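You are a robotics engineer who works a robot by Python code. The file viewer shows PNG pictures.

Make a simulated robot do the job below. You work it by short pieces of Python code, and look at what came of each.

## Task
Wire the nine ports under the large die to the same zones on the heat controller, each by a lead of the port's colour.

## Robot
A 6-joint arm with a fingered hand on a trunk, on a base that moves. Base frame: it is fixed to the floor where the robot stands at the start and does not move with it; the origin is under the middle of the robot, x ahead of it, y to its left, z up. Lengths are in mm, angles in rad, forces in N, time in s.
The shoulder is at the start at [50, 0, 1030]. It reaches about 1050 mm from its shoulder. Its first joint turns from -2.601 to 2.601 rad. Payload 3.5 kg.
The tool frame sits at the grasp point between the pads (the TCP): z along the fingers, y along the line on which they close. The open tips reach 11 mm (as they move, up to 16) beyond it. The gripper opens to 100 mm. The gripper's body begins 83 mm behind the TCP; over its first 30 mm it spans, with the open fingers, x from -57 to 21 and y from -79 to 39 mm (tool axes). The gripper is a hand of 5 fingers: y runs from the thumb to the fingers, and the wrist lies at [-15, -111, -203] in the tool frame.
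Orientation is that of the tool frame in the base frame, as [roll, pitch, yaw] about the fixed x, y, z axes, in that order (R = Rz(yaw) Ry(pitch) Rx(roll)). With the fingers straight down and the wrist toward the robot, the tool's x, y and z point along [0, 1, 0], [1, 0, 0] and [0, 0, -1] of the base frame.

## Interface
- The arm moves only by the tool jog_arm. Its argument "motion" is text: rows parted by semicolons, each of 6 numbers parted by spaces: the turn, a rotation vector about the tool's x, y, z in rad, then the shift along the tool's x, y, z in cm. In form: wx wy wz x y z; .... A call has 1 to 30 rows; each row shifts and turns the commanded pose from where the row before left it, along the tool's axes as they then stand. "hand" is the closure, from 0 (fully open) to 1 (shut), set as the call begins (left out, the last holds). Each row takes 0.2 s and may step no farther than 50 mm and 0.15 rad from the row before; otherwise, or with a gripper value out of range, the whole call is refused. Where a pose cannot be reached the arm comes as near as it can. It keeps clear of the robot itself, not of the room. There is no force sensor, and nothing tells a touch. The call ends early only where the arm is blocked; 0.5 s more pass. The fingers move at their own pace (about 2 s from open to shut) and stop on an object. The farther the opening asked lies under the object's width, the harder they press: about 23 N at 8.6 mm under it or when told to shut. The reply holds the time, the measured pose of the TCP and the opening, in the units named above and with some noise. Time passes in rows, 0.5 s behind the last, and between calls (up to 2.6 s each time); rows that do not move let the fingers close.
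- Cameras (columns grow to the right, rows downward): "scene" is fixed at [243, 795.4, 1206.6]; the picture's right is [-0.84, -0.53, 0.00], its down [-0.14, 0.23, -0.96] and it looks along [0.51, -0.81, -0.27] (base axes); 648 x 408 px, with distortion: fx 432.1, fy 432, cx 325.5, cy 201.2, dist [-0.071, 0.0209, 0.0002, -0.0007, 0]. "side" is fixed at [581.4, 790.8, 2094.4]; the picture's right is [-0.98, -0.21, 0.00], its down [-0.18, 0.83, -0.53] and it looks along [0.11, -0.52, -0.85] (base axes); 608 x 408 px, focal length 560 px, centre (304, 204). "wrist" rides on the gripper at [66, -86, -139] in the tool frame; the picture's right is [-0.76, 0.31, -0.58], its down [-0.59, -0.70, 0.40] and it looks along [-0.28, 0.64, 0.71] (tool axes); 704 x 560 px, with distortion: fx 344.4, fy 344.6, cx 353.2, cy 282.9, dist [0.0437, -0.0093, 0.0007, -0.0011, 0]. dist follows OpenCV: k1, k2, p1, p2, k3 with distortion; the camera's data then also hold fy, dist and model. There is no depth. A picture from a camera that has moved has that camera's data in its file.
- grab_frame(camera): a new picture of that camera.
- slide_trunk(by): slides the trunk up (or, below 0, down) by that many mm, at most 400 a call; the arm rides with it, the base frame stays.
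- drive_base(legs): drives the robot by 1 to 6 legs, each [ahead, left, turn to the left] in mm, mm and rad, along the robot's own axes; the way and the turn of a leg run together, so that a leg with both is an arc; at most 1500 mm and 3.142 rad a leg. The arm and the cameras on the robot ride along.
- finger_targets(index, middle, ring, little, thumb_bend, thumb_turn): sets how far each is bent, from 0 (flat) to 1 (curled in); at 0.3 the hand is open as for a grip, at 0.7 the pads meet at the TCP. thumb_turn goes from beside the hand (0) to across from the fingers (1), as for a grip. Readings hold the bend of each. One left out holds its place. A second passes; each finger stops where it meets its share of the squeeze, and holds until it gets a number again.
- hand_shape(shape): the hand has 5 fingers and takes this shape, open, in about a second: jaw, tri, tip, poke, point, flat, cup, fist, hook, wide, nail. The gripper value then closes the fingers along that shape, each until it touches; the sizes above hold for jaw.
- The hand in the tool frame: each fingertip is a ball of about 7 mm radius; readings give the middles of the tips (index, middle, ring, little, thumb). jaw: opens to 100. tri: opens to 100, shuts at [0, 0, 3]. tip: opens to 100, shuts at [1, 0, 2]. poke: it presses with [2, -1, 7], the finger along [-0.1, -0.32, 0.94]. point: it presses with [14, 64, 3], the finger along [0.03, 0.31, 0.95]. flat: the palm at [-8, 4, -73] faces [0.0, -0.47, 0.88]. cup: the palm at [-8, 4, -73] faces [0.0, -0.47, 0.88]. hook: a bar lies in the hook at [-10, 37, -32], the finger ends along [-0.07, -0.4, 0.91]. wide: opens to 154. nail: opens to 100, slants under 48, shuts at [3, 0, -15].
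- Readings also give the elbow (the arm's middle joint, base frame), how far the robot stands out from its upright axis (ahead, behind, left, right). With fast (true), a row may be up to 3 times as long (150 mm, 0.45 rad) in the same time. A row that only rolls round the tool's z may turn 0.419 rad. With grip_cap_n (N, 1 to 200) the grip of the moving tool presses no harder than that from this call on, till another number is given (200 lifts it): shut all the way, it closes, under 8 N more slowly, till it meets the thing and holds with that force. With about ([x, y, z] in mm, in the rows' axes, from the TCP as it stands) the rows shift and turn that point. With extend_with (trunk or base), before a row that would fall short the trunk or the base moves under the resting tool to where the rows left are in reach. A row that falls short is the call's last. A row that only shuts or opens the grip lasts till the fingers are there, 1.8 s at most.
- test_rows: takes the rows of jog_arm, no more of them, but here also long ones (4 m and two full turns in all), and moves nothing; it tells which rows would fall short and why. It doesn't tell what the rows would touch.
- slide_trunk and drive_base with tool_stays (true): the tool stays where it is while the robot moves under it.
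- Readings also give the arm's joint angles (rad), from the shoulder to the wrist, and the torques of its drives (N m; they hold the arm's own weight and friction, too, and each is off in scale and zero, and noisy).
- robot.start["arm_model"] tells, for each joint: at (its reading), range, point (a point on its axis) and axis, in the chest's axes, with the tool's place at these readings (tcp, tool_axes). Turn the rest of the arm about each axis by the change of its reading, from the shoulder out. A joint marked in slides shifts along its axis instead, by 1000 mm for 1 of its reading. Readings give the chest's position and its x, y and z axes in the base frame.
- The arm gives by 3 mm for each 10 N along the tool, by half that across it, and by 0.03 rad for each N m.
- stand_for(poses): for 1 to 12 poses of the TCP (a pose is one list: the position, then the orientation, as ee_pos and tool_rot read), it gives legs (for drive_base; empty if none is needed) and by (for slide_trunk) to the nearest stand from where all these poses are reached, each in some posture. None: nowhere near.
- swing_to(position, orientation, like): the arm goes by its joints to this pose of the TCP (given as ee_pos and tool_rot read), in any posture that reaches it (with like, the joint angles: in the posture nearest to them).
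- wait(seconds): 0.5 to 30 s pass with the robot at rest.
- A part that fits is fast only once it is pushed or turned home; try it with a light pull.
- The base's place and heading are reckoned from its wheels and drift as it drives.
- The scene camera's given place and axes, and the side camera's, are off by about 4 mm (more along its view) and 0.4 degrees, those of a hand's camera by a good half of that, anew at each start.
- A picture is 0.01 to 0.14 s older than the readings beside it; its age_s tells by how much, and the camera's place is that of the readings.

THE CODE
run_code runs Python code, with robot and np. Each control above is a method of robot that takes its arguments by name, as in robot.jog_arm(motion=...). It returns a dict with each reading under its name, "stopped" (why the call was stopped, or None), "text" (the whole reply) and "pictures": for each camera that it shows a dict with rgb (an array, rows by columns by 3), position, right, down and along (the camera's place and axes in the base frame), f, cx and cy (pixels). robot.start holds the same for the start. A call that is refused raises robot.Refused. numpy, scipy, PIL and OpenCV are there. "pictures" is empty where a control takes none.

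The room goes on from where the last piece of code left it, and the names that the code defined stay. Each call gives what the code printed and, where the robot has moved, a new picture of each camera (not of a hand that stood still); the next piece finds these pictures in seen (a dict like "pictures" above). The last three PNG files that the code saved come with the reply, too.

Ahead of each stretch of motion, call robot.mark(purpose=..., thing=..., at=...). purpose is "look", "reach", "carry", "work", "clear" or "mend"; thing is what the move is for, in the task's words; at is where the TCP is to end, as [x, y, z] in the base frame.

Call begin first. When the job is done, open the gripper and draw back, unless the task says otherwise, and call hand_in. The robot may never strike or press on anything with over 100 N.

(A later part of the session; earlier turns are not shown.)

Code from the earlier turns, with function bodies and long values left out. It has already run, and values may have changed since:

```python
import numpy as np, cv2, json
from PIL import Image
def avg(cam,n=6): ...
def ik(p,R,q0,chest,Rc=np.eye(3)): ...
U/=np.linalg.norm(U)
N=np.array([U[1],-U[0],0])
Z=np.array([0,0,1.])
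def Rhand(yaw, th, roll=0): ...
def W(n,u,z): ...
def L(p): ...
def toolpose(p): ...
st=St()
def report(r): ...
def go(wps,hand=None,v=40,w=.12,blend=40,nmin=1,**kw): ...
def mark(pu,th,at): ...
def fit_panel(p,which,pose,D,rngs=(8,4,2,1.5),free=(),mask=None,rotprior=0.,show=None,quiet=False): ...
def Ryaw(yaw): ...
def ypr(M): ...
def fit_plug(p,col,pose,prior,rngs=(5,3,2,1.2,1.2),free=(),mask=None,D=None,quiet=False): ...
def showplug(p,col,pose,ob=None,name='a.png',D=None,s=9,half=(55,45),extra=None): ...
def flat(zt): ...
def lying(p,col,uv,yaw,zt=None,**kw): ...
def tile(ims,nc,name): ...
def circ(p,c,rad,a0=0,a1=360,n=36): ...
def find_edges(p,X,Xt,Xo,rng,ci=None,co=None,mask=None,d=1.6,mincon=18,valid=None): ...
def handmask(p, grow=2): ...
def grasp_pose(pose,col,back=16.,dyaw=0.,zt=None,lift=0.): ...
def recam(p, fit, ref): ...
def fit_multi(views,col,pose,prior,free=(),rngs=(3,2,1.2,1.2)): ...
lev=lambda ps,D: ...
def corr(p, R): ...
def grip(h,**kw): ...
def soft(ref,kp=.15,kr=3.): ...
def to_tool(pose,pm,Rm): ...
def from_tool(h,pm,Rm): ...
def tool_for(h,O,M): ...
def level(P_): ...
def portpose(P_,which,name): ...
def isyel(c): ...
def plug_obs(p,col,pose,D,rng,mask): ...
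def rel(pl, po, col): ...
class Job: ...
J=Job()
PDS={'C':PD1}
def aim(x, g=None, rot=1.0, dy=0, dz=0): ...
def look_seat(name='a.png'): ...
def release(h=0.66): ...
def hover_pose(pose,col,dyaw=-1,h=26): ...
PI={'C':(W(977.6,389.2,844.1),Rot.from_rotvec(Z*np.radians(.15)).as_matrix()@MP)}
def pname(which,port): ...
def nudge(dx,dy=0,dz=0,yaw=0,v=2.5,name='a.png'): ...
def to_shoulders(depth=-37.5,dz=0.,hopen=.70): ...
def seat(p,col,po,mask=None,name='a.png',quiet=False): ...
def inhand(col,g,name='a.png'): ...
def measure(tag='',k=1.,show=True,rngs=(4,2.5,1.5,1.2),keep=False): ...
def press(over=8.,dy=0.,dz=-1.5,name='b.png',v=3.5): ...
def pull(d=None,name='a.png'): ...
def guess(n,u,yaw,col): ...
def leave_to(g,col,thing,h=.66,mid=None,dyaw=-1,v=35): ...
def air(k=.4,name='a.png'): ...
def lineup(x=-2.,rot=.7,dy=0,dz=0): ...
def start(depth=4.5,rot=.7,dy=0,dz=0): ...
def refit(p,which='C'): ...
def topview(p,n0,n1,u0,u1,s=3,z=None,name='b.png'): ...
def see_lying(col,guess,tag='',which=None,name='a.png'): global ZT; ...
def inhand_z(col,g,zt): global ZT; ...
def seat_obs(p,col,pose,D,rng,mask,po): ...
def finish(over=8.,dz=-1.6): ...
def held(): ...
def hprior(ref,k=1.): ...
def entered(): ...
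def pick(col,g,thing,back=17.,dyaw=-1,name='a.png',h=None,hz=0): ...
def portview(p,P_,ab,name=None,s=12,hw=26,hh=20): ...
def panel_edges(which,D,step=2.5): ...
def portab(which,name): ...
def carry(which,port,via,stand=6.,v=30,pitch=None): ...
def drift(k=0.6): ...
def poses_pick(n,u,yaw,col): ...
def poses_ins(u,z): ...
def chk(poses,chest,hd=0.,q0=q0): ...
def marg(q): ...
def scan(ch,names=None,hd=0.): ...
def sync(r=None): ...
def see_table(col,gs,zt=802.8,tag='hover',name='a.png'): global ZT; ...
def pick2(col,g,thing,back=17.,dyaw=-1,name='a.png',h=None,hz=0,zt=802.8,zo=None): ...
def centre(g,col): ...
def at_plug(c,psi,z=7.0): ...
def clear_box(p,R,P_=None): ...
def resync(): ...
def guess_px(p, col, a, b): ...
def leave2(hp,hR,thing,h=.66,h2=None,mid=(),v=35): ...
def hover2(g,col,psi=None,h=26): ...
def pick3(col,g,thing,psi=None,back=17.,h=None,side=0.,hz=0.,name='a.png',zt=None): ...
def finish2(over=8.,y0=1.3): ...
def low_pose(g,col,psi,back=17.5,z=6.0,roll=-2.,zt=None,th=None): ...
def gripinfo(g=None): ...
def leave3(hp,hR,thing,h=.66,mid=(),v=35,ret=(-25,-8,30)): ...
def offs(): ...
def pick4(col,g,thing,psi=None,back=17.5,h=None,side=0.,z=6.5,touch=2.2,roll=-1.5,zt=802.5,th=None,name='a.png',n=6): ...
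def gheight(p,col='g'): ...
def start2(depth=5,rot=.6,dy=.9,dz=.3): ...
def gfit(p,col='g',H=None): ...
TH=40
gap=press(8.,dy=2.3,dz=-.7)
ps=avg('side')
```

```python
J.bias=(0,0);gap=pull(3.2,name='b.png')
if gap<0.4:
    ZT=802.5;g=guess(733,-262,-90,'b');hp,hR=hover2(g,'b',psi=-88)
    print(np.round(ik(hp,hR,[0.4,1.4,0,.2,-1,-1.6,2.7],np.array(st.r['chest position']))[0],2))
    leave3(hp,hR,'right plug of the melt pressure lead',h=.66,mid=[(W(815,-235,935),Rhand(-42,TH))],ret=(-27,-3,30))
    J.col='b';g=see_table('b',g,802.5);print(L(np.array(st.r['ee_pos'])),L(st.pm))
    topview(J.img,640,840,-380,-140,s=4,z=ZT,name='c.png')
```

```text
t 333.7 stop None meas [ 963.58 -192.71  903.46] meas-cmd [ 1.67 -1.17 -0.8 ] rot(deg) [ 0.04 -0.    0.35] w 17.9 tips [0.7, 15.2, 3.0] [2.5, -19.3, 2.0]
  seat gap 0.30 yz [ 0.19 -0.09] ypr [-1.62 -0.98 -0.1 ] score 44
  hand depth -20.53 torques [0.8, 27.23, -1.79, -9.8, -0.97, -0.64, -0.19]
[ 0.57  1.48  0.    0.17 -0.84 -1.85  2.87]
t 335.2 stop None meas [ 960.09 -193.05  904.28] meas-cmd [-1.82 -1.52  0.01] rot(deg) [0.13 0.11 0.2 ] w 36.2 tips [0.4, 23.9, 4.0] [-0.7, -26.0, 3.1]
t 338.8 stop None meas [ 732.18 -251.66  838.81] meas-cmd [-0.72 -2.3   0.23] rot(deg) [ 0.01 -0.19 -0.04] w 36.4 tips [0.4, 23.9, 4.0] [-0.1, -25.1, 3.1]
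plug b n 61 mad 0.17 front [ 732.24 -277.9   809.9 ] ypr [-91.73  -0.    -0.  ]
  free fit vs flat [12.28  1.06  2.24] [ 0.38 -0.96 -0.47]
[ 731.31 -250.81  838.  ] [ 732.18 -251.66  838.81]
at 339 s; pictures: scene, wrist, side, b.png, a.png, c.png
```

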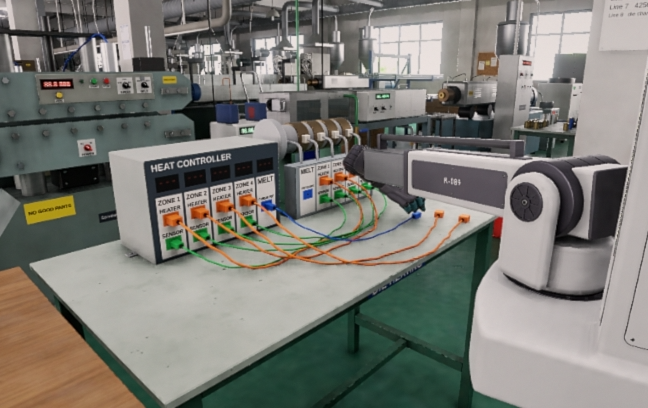

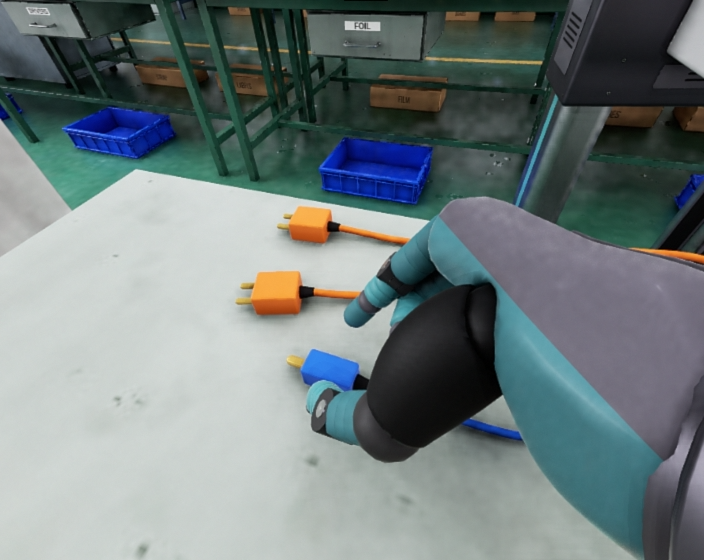

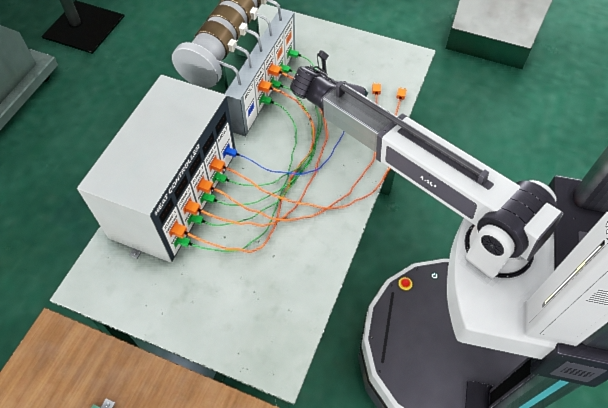

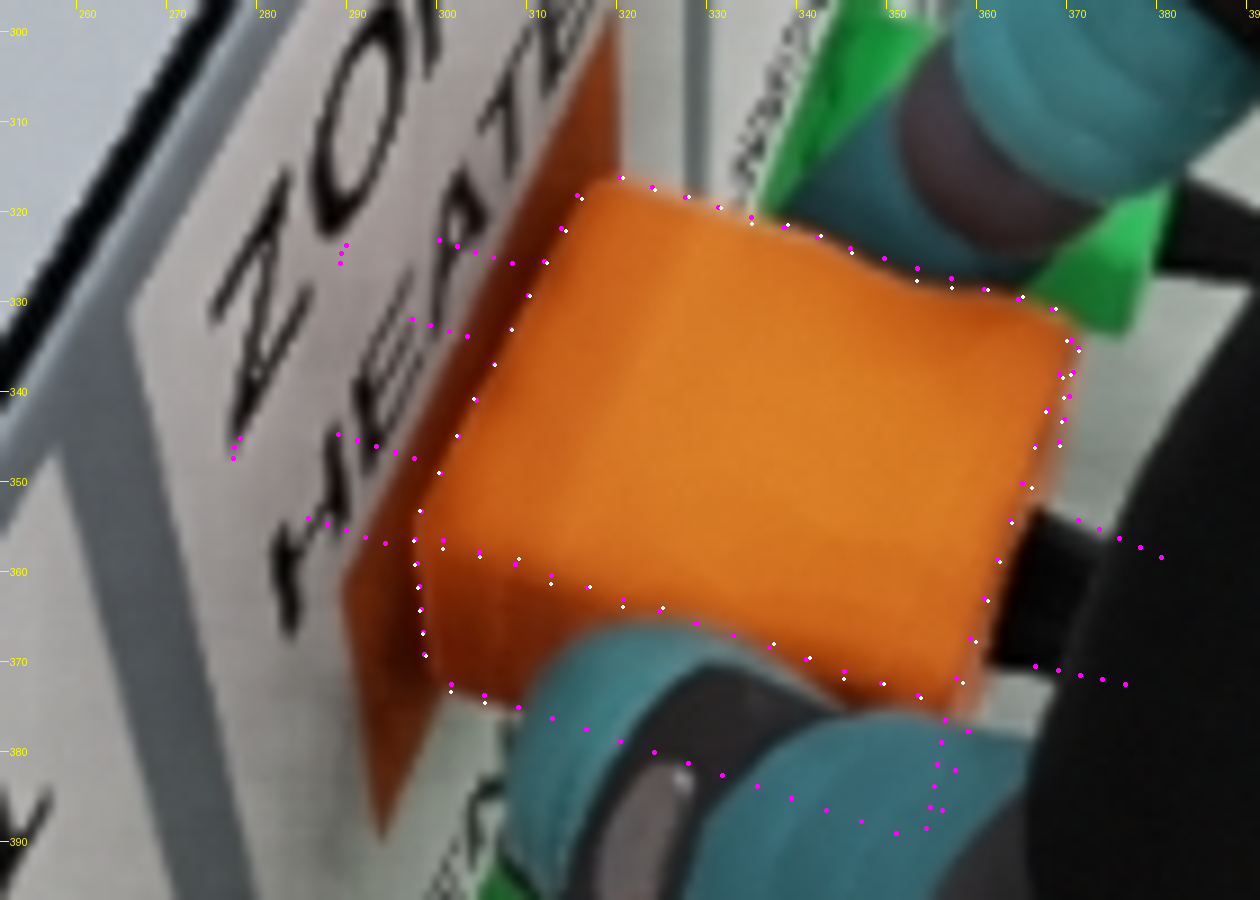

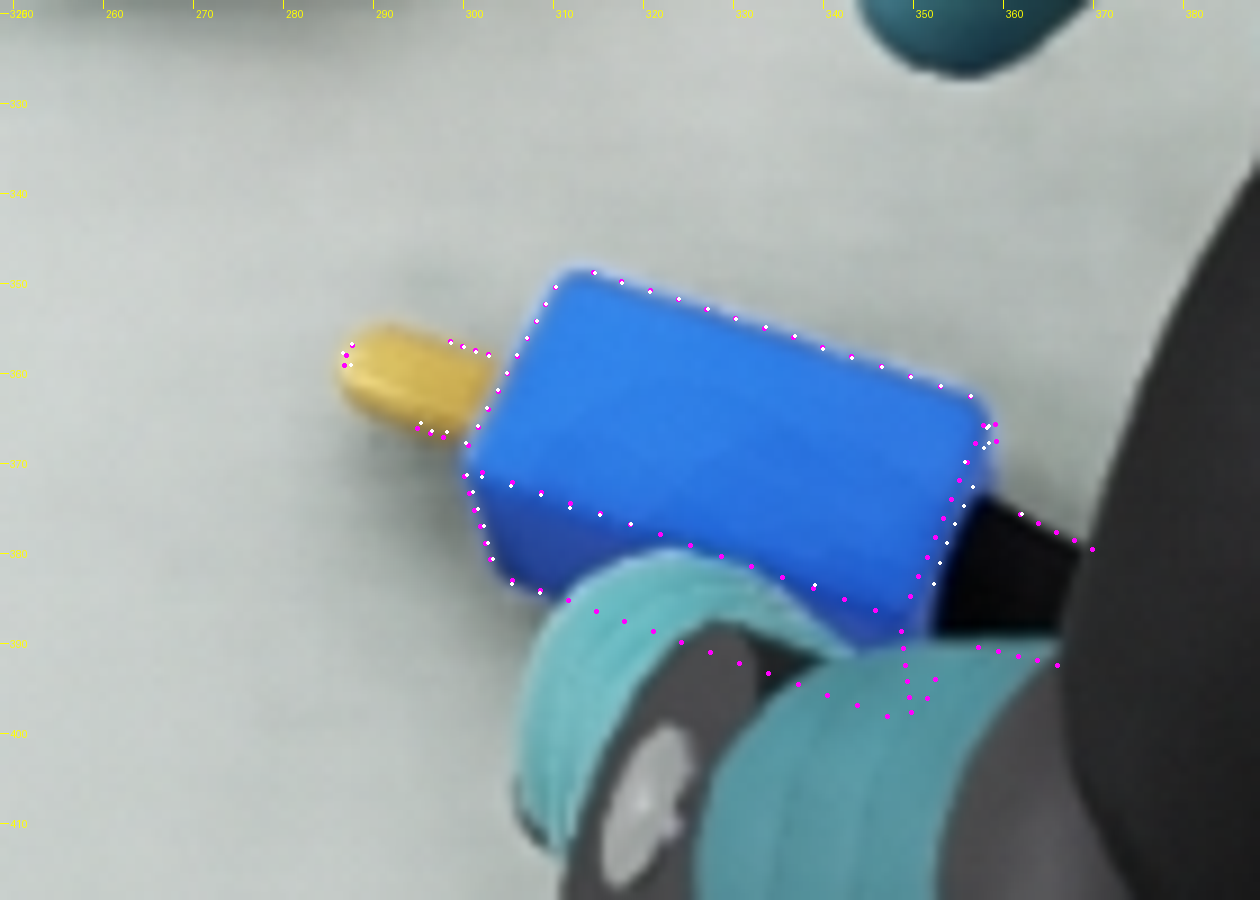

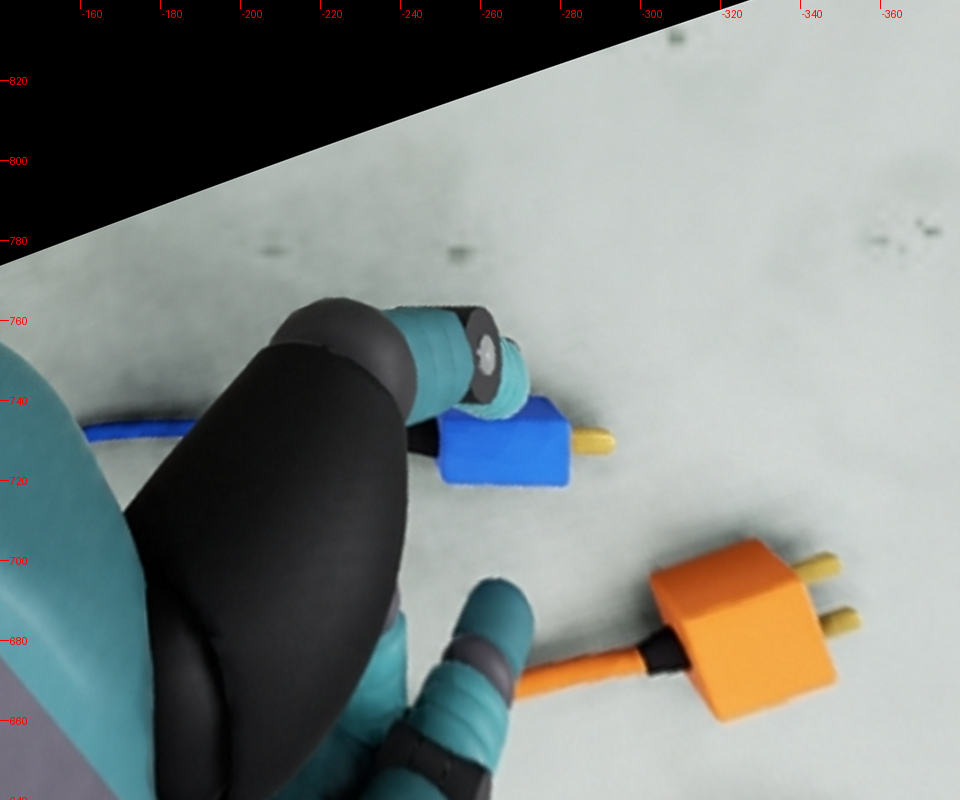

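```python
g1_=pick4('b',g,'right plug of the melt pressure lead',psi=-90.5,z=6.6,touch=0,back=18,roll=-1,n=5,h=.71,name='b.png')
if held():
    J.H=to_tool(gfit(J.img,'b'),*toolpose(J.img))
    t,a=carry('D','M',via=lambda tp,tR:[(st.p+45*Z+5*U,st.R),(W(775,-150,935),Rhand(-50,TH)),(W(865,-55,915),Rhand(-8,TH)),(tp-28*N+8*Z,tR)],stand=6.,v=32,pitch=1.)
    print(st.r['joint torques'])
```

```text
{'cam': 139.2, 'wrist': 78.0, 'thumb': 179.0, 'base': 161.1, 'knuckle': 276.5}
t 340.1 stop None meas [ 730.09 -255.33  811.37] meas-cmd [-2.75  2.19  0.36] rot(deg) [0.17 0.04 0.21] w 28.7 tips [0.5, 20.9, 4.0] [1.8, -19.4, 2.4]
[1.04, 21.7, -1.76, -5.49, -0.26, -0.36, -0.41]
t 342.2 stop None meas [ 730.98 -256.12  810.59] meas-cmd [-1.85  1.4  -0.43] rot(deg) [0.05 0.19 0.15] w 9.7 tips [0.9, 14.3, 2.3] [4.7, -11.2, 3.3]
plug b n 61 mad 0.23 front [ 729.08 -278.4   809.9 ] ypr [-90.77  -0.     0.  ]
  free fit vs flat [13.11  0.25  0.34] [ 0.23 -0.61  3.06]
  tips in plug frame [array([-20. , -12.7,  -0.2]), array([-16.7,  12.9,   0.9])]
  tips in plug frame [array([-20.1, -12.8,   0.5]), array([-16.6,  12.8,   0.3])]
  tip distance 25.5
  centre in tool [4.39 1.53 4.59] True
  tip distance 25.5
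t 347.0 stop None meas [942.45 -49.98 873.24] meas-cmd [1.32 0.41 0.42] rot(deg) [ 0.18 -0.11 -0.31] w 9.5 tips [0.8, 12.2, 3.3] [3.5, -12.5, 3.4]
panel D n 755 mad 0.08 O [982.94 -50.95 843.73] rot [ 0.15 -0.19  0.3 ]
  tip [-4.89  0.59  0.39] ypr [-1.64  0.61 -2.54] | free [-4.61  0.22 -0.19] [-1.25  0.37 -4.03] | carried [-5.   -0.52  0.35] n 66
[0.09, 24.71, -1.22, -3.65, -0.9, -0.01, -0.25]
at 347 s; pictures: scene, wrist, side, b.png, a.png
```

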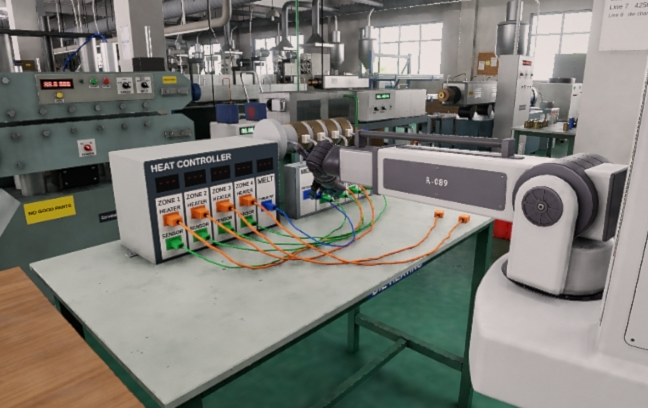

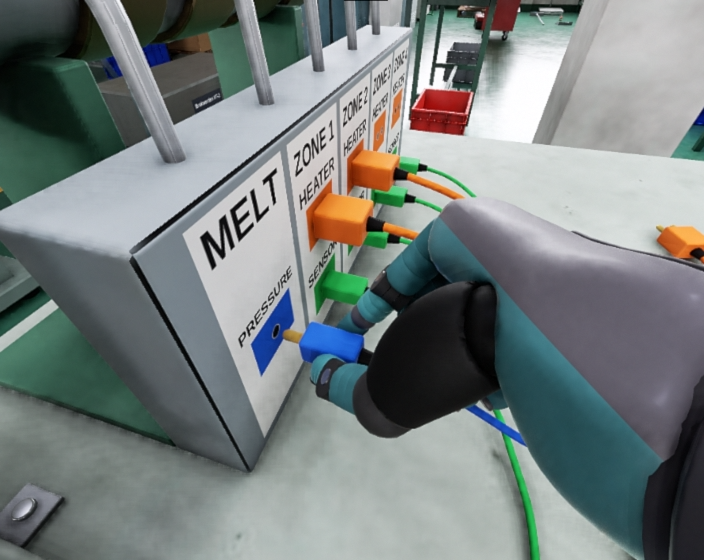

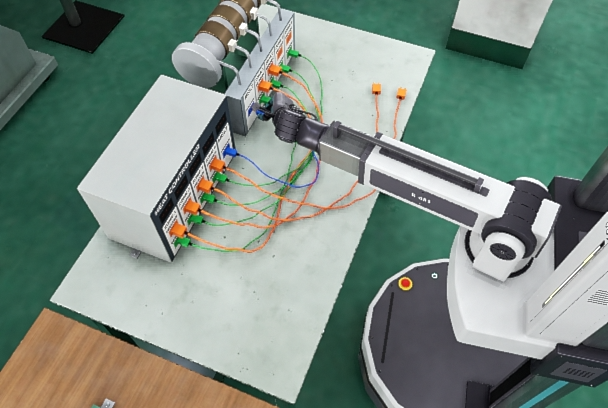

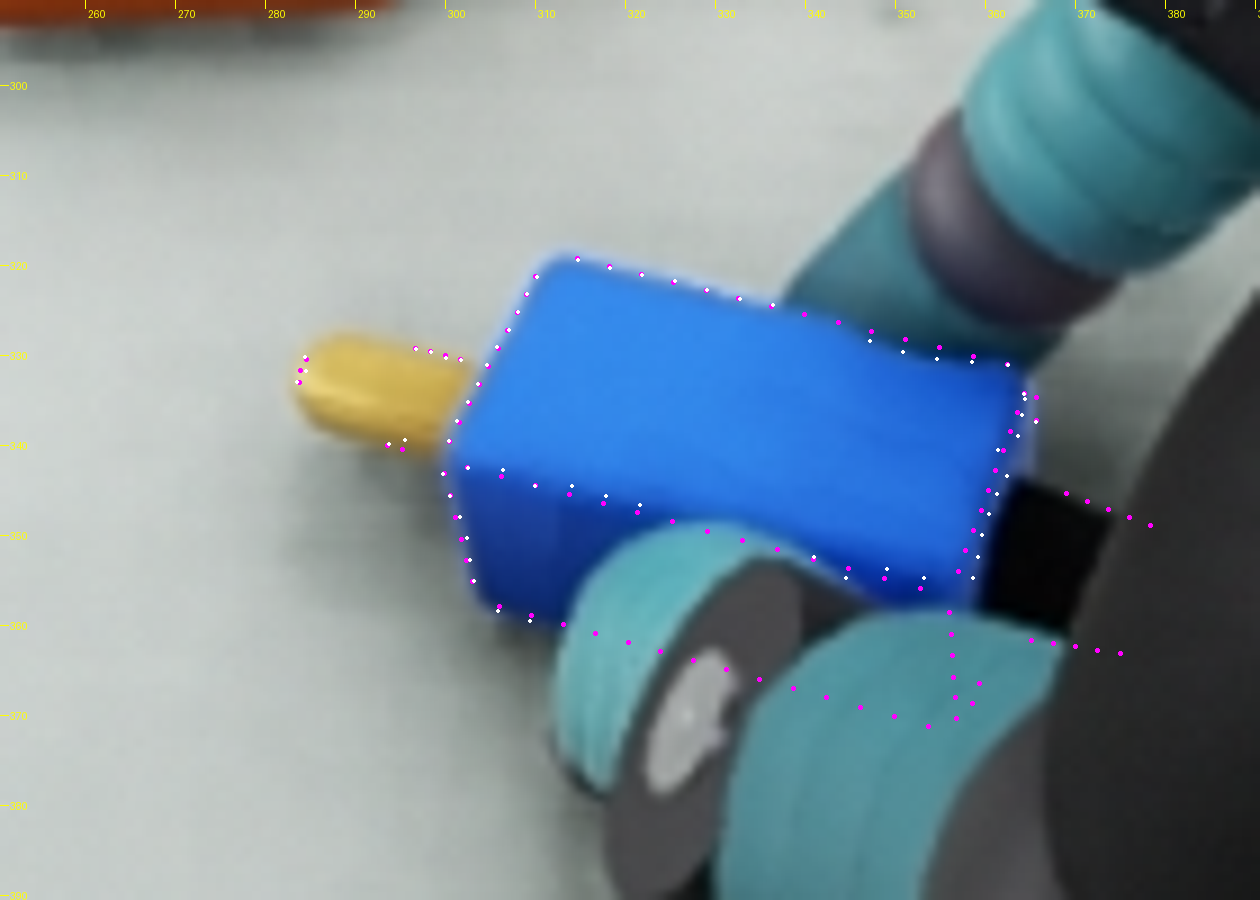

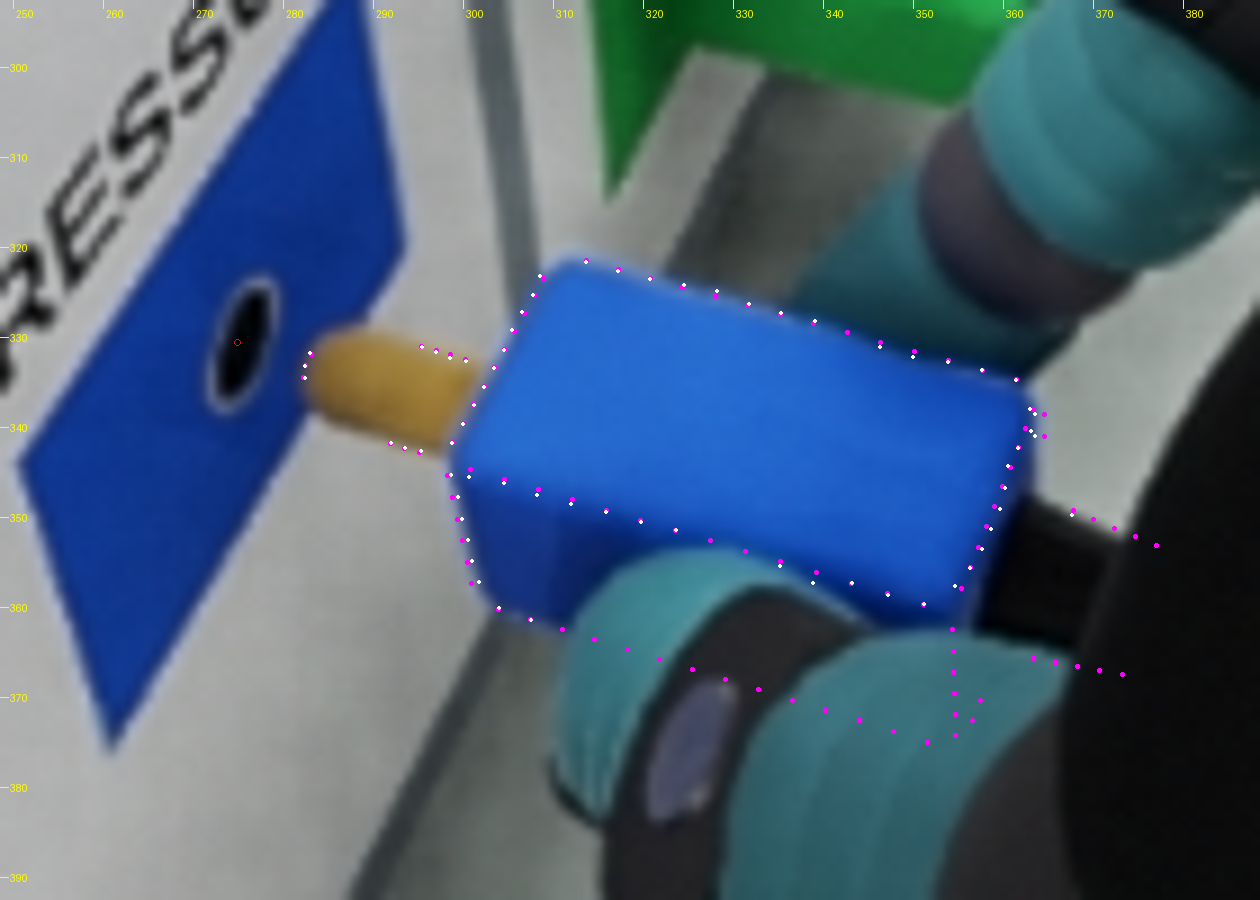

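```python
def check(p,which,ports,P_=None,tile_=None):
    m=handmask(p);P_,_=fit_panel(p,which,P_ or J.P[which],PDS[which],rngs=(6,3,2,1.5),mask=m,quiet=True);Is=[]
    for k in ports:
        col='b' if k=='M' else {'S':'g','H':'o'}[k[0]];print(k,end='');seat(p,col,portpose(P_,which,k),m,'tmp.png');Is.append(Image.open('tmp.png').copy().resize((630,450)))
    if tile_:
        nc=2 if len(Is)>1 else 1;I=Image.new('RGB',(630*nc,450*((len(Is)+nc-1)//nc)))
        for i,im in enumerate(Is): I.paste(im,(630*(i%nc),450*(i//nc)))
        I.save(tile_)
    import os;os.remove('tmp.png')
check(J.img,'D',['H1','H2','S1'],tile_='c.png')
t,a=start2(6.3,rot=.7,dy=.8,dz=.1);print(entered())
```

```text
H1  seat gap -0.01 yz [ 0.14 -0.08] ypr [ 0.17 -0.44 -2.13] score 67
H2  seat gap 0.39 yz [ 0.07 -0.05] ypr [-2.02 -0.88 -1.16] score 57
S1  seat gap 0.18 yz [ 0.04 -0.02] ypr [ 0.15 -0.21 -0.59] score 48
t 348.6 stop None meas [951.21 -52.12 874.15] meas-cmd [-1.1  -1.27  1.84] rot(deg) [-0.19 -0.12 -0.08] w 9.5 tips [0.8, 12.2, 3.3] [3.1, -12.0, 3.4]
[-0.08, 26.18, -1.87, 0.76, -0.79, 0.49, -0.07]
panel D n 738 mad 0.09 O [982.09 -51.38 844.93] rot [ 0.09 -0.22  0.31]
  tip [4.41 0.78 1.45] ypr [ 2.31 -2.2  -1.82] | free [5.   0.44 0.94] [ 3.8  -4.39 -2.15] | carried [ 4.74 -0.33  0.34] n 62
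True
at 349 s; pictures: scene, wrist, side, c.png, a.png
```

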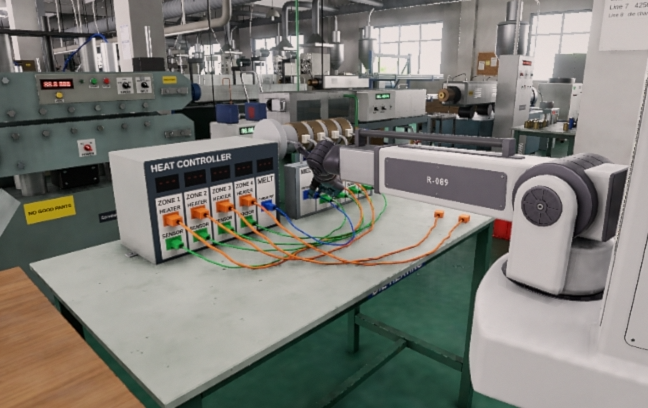

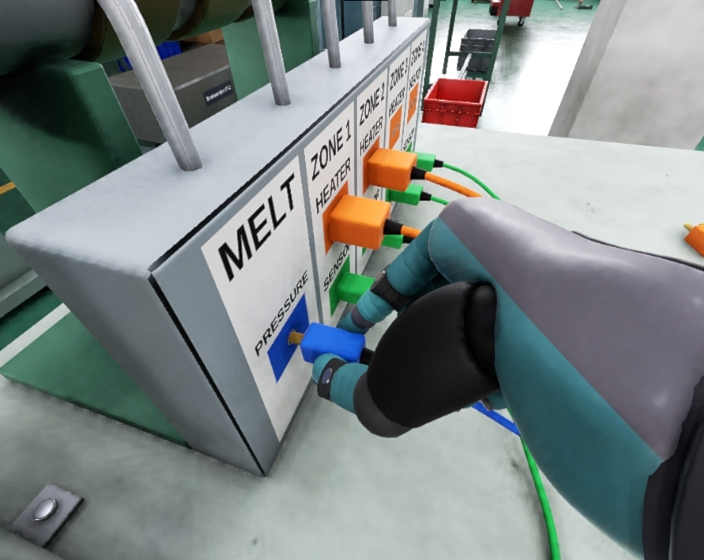

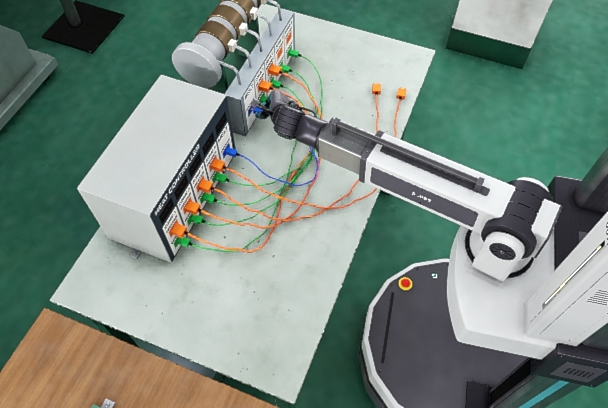

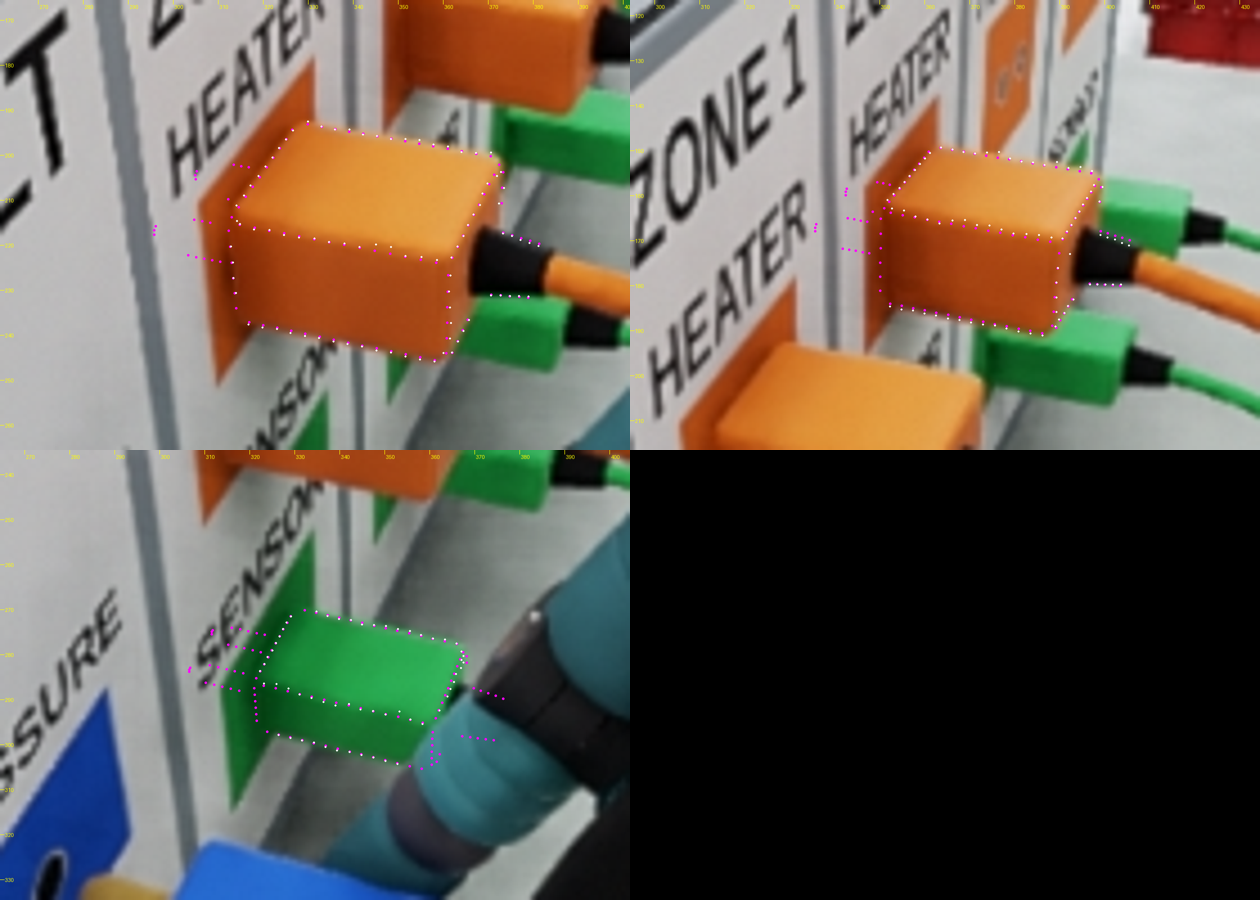

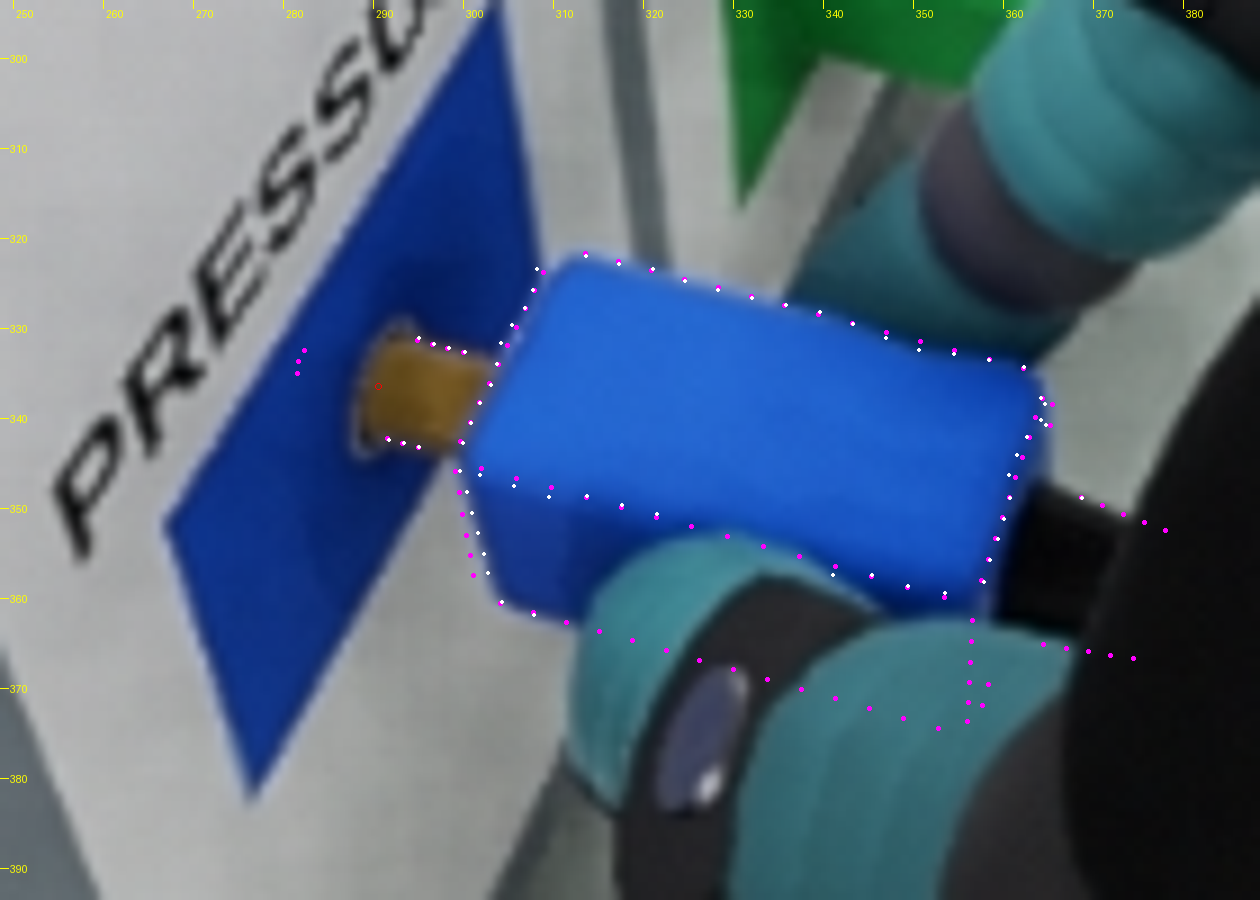

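```python
gap=press(8.,dy=2.2,dz=-.3)
if gap<0.4: pull(float(np.clip((st.r['joint torques'][3]+7.5)/2.2,7,11.5)))
```

```text
t 350.5 stop None meas [963.5  -51.18 874.1 ] meas-cmd [-5.5  -2.61  2.03] rot(deg) [-0.09  0.16 -0.43] w 8.6 tips [1.0, 12.6, 3.6] [0.5, -10.4, 1.8]
  seat gap -0.08 yz [-0.03  0.05] ypr [ 0.2  -0.68 -0.36] score 42
  hand depth -19.17 torques [-3.36, 29.69, -1.63, 18.39, -0.41, 2.56, 0.17]
t 351.8 stop None meas [961.93 -50.9  872.48] meas-cmd [ 4.43 -1.18  0.14] rot(deg) [-0.19 -0.18 -0.01] w 9.0 tips [1.0, 12.6, 3.6] [1.5, -11.0, 2.9]
  seat gap 0.11 yz [ 0.08 -0.05] ypr [-0.81 -1.78 -0.11] score 43
  hand depth -21.31 torques [-0.14, 22.88, -1.51, -12.83, -0.74, -0.75, -0.47]
at 352 s; pictures: scene, wrist, side, b.png, a.png
```

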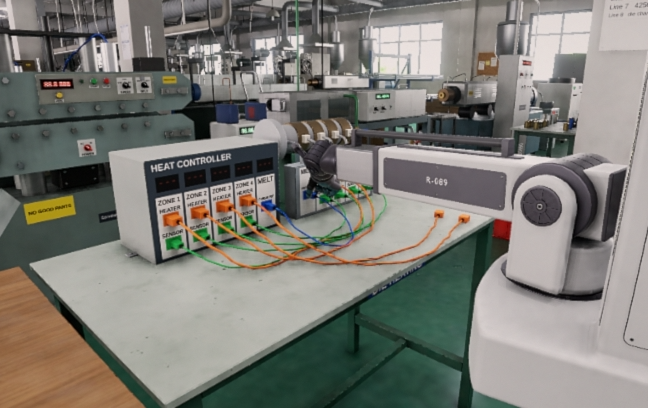

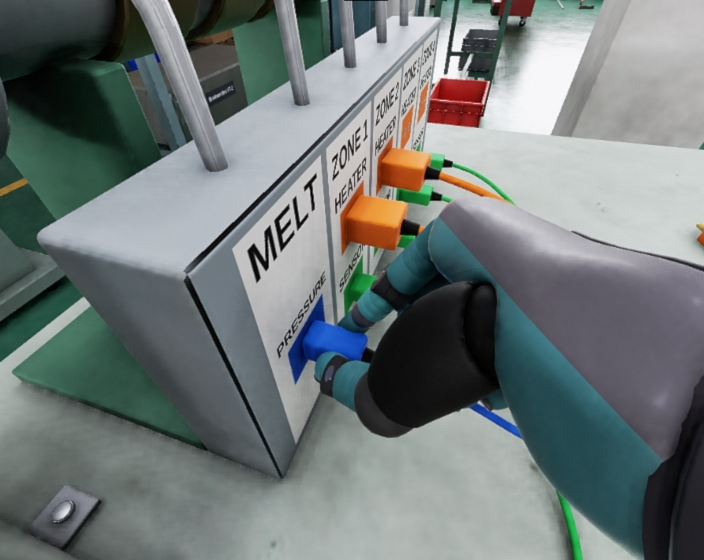

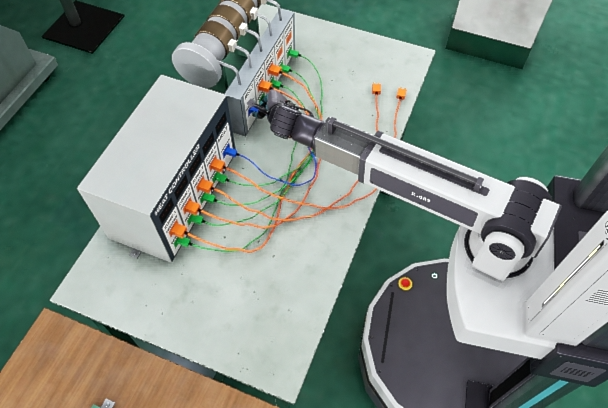

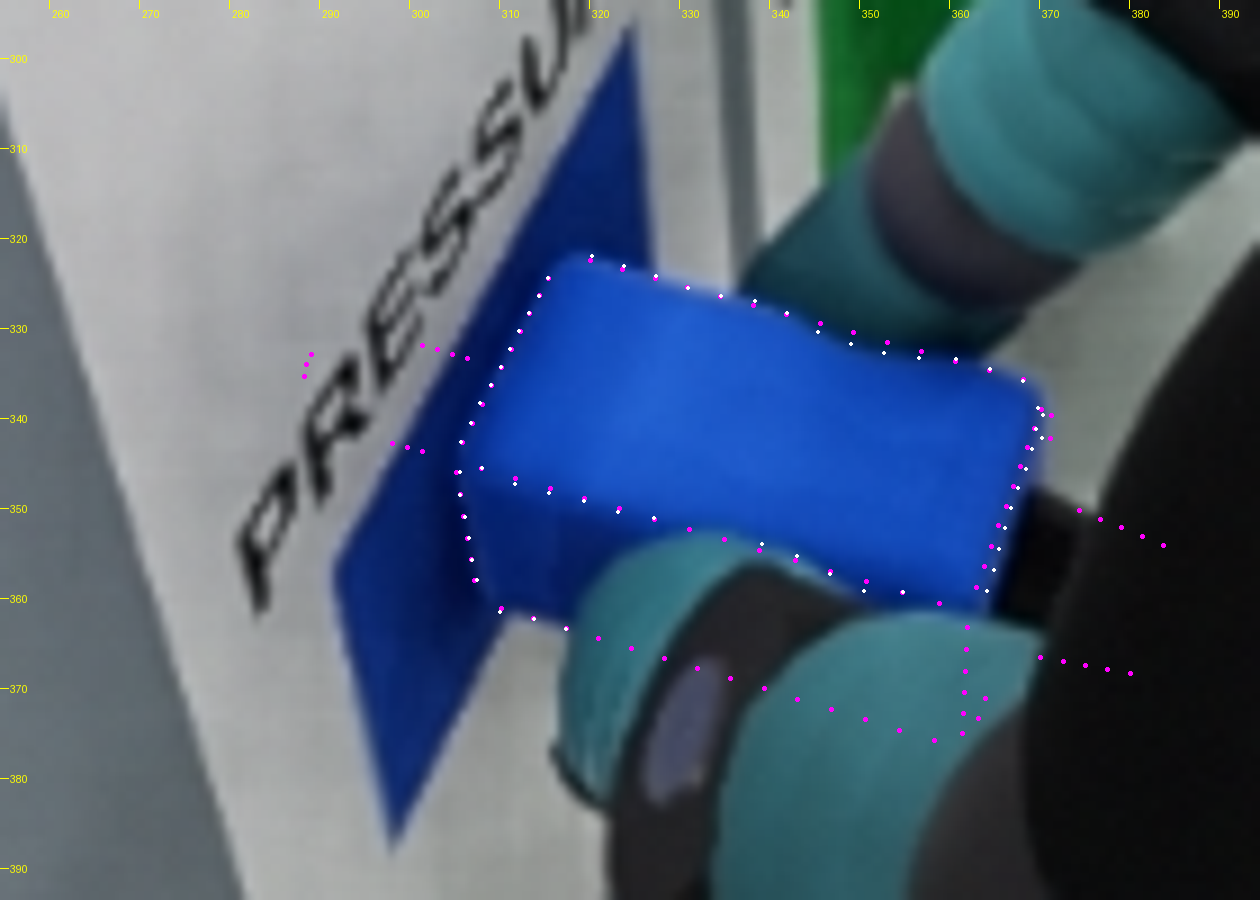

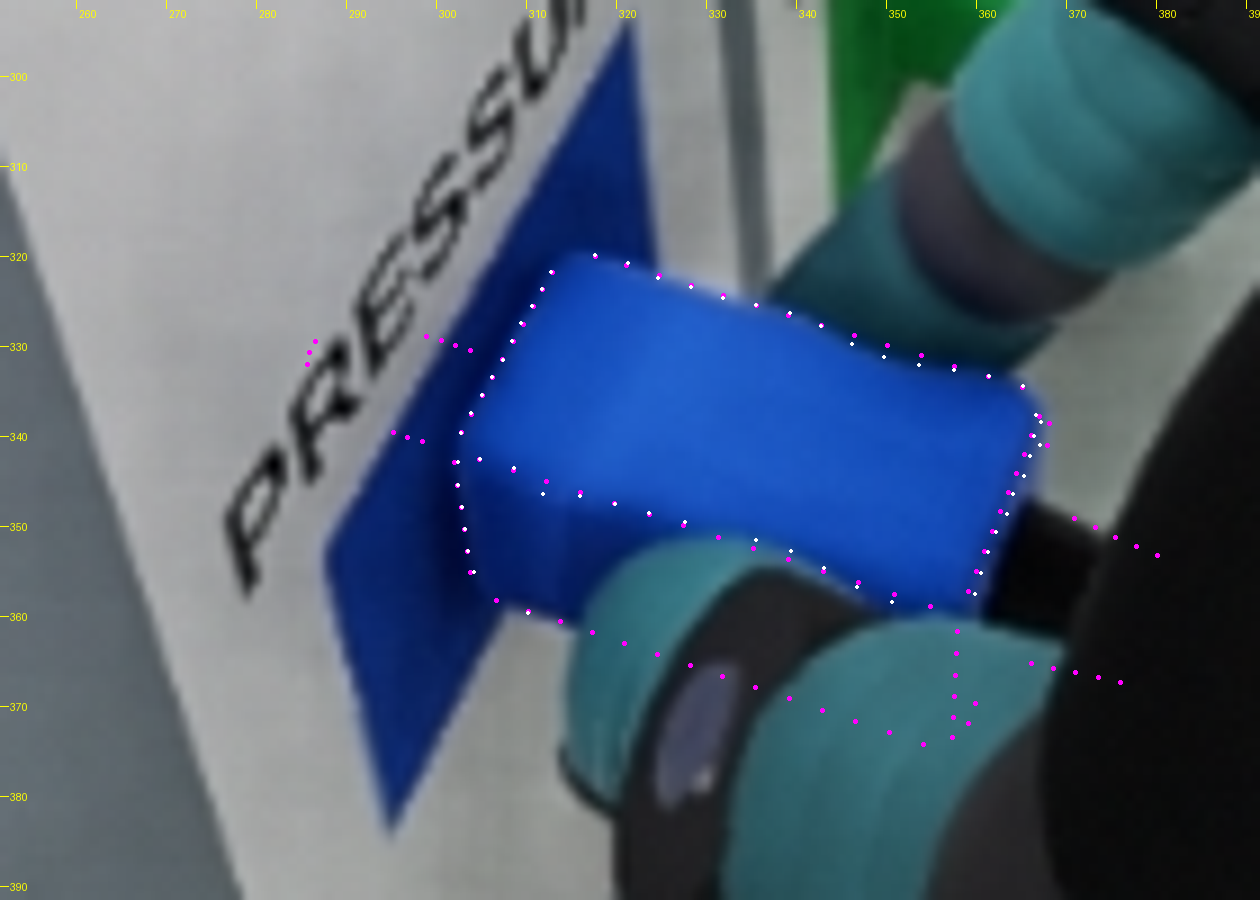

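```python
po=portpose(PI['D'],'D','H2');R=po[1]@Ryaw(0).T@Rhand(0,TH);gp=po[0]-18.5*po[1][:,0]-R@np.array([.6,0,3.])
release(.63);J.col,J.which,J.port='o','D','H2';J.name='orange plug in '+pname('D','H2')
mark('mend',J.name,gp);off=W(-.5,-1.2,.3)
go([(st.p+W(-25,3,38),st.R),(W(925,-120,950),R),(gp-off+W(-10,0,28),R),(gp-off,R)],v=24,w=.12,blend=20)
J.over=0;gap=look_seat('a.png');pm,Rm=toolpose(J.img);print('pinch in port frame',J.po[1].T@(pm+Rm@np.array([.6,0,3.])-J.po[0]))
```

```text
t 353.5 stop None meas [959.05 -50.8  872.27] meas-cmd [ 1.55 -1.08 -0.07] rot(deg) [-0.12 -0.01 -0.08] w 32.5 tips [-0.1, 25.2, 4.2] [0.8, -27.4, 3.0]
t 356.4 stop None meas [ 963.58 -190.64  903.88] meas-cmd [0.79 0.1  0.42] rot(deg) [ 0.1  -0.08  0.02] w 32.6 tips [-0.1, 25.2, 4.2] [0.8, -27.4, 3.0]
  seat gap 0.49 yz [ 0.25 -0.09] ypr [-2.14 -0.55 -0.53] score 54
  hand depth -19.06 torques [-0.82, 27.77, -1.64, -1.99, -0.57, 0.21, -0.11]
pinch in port frame [-16.66   0.29   0.02]
at 356 s; pictures: scene, wrist, side, a.png
```

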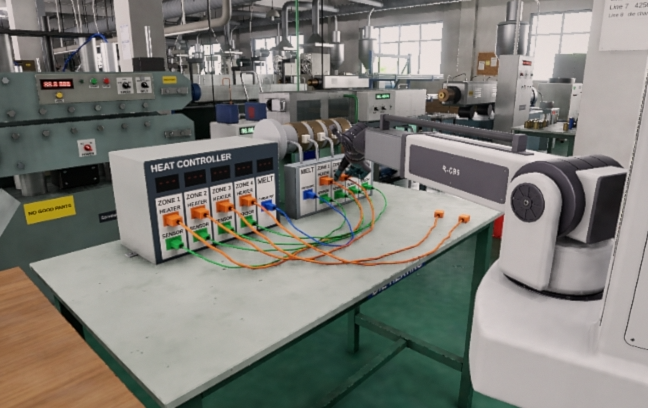

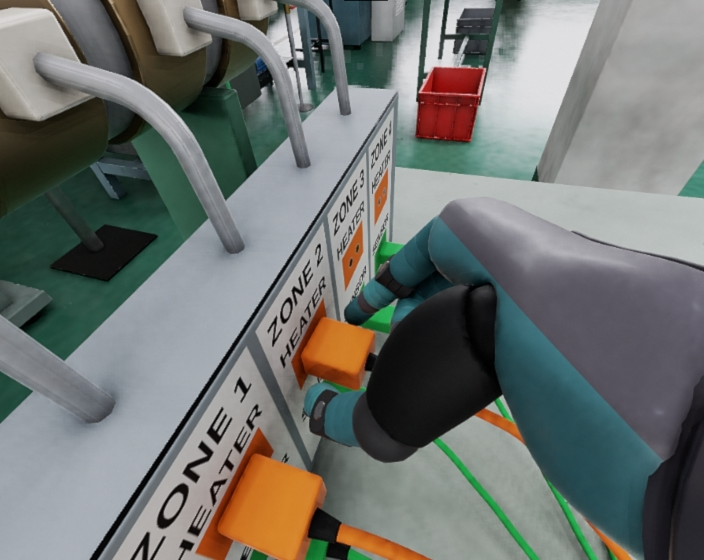

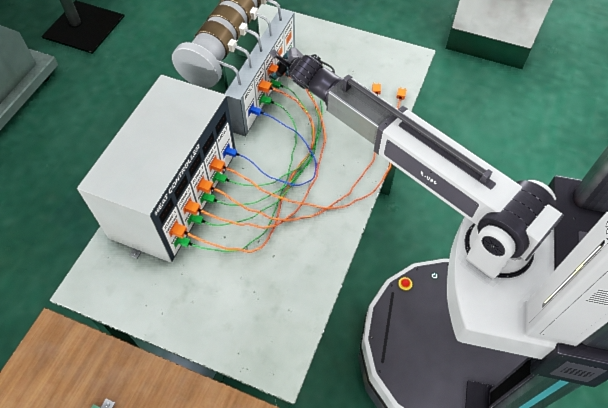

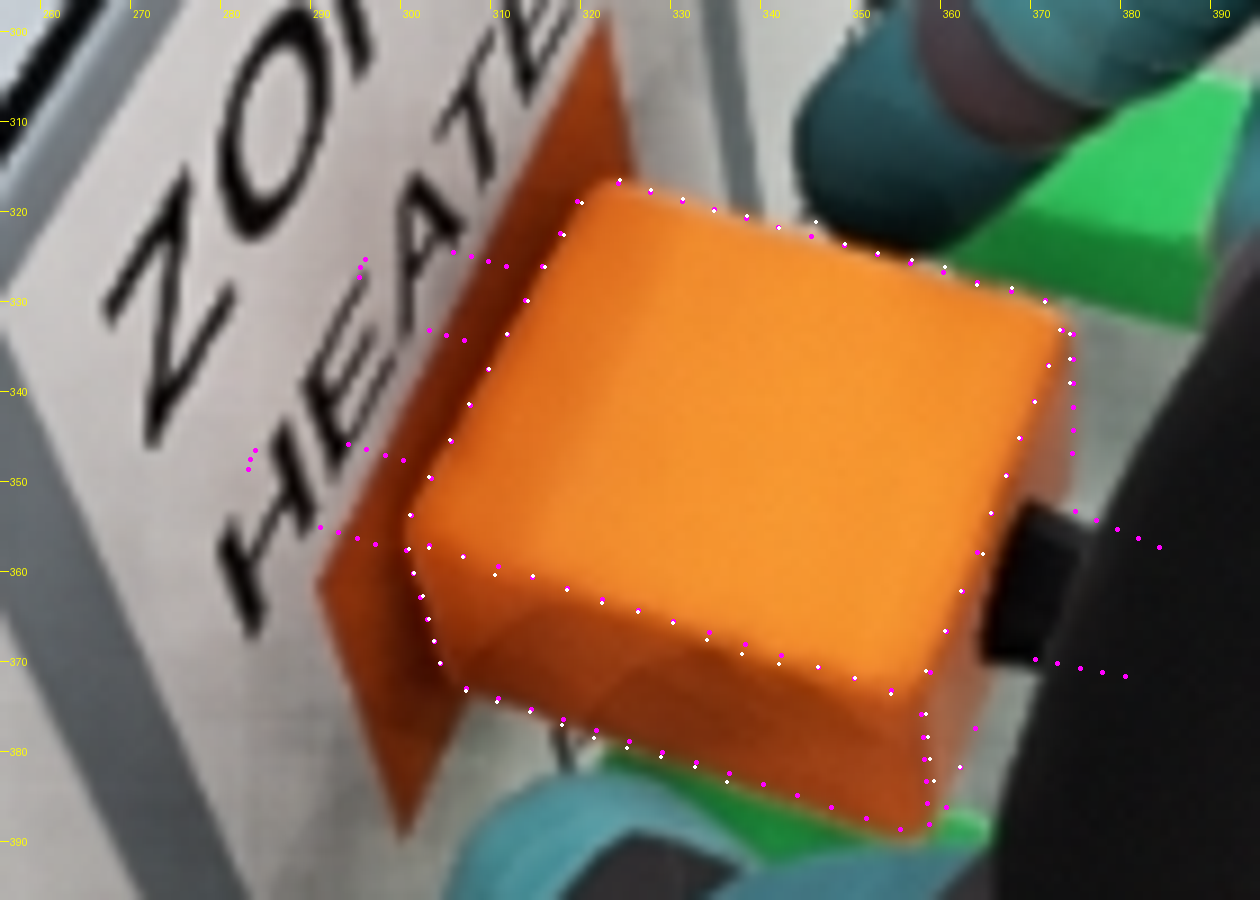

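```python
mark('mend',J.name,st.pm+1*N)
r=robot.jog_arm(motion=';'.join(['0 0 0 0 0 0']*5),hand=1.0);report(r)
M=J.po[1];go([(st.p+M@np.array([8.,.6,-.7]),st.R)],v=3.);gap=look_seat('b.png')
if gap<0.1:
    go([(st.p+M@np.array([-8.,-.4,.7]),st.R)],v=4.5);gap=look_seat('a.png')
```

```text
t 358.3 stop None meas [ 963.18 -191.04  903.88] meas-cmd [ 0.38 -0.3   0.42] rot(deg) [ 0.1  -0.08 -0.02] w 18.3 tips [0.6, 16.3, 3.3] [-0.4, -18.1, 0.7]
t 359.3 stop None meas [ 965.1  -193.87  905.27] meas-cmd [-5.69 -3.77  2.5 ] rot(deg) [ 0.24 -0.07 -0.24] w 18.3 tips [-0.6, 17.3, 2.4] [-2.5, -18.4, 1.9]
  seat gap -0.00 yz [ 0.06 -0.04] ypr [ 0.71 -0.02 -0.46] score 45
  hand depth -17.05 torques [-4.13, 28.26, -2.07, 12.56, 0.22, 1.67, -0.02]
t 360.1 stop None meas [ 964.6  -192.97  903.22] meas-cmd [ 1.81 -2.43 -0.24] rot(deg) [ 0.08 -0.25  0.13] w 18.2 tips [-0.6, 17.3, 2.4] [-0.1, -17.6, 1.1]
  seat gap -0.02 yz [ 0.05 -0.05] ypr [-0.31 -0.66  0.04] score 48
  hand depth -18.96 torques [-1.14, 24.06, -2.03, -4.97, -0.29, -0.15, -0.21]
at 360 s; pictures: scene, wrist, side, b.png, a.png
```

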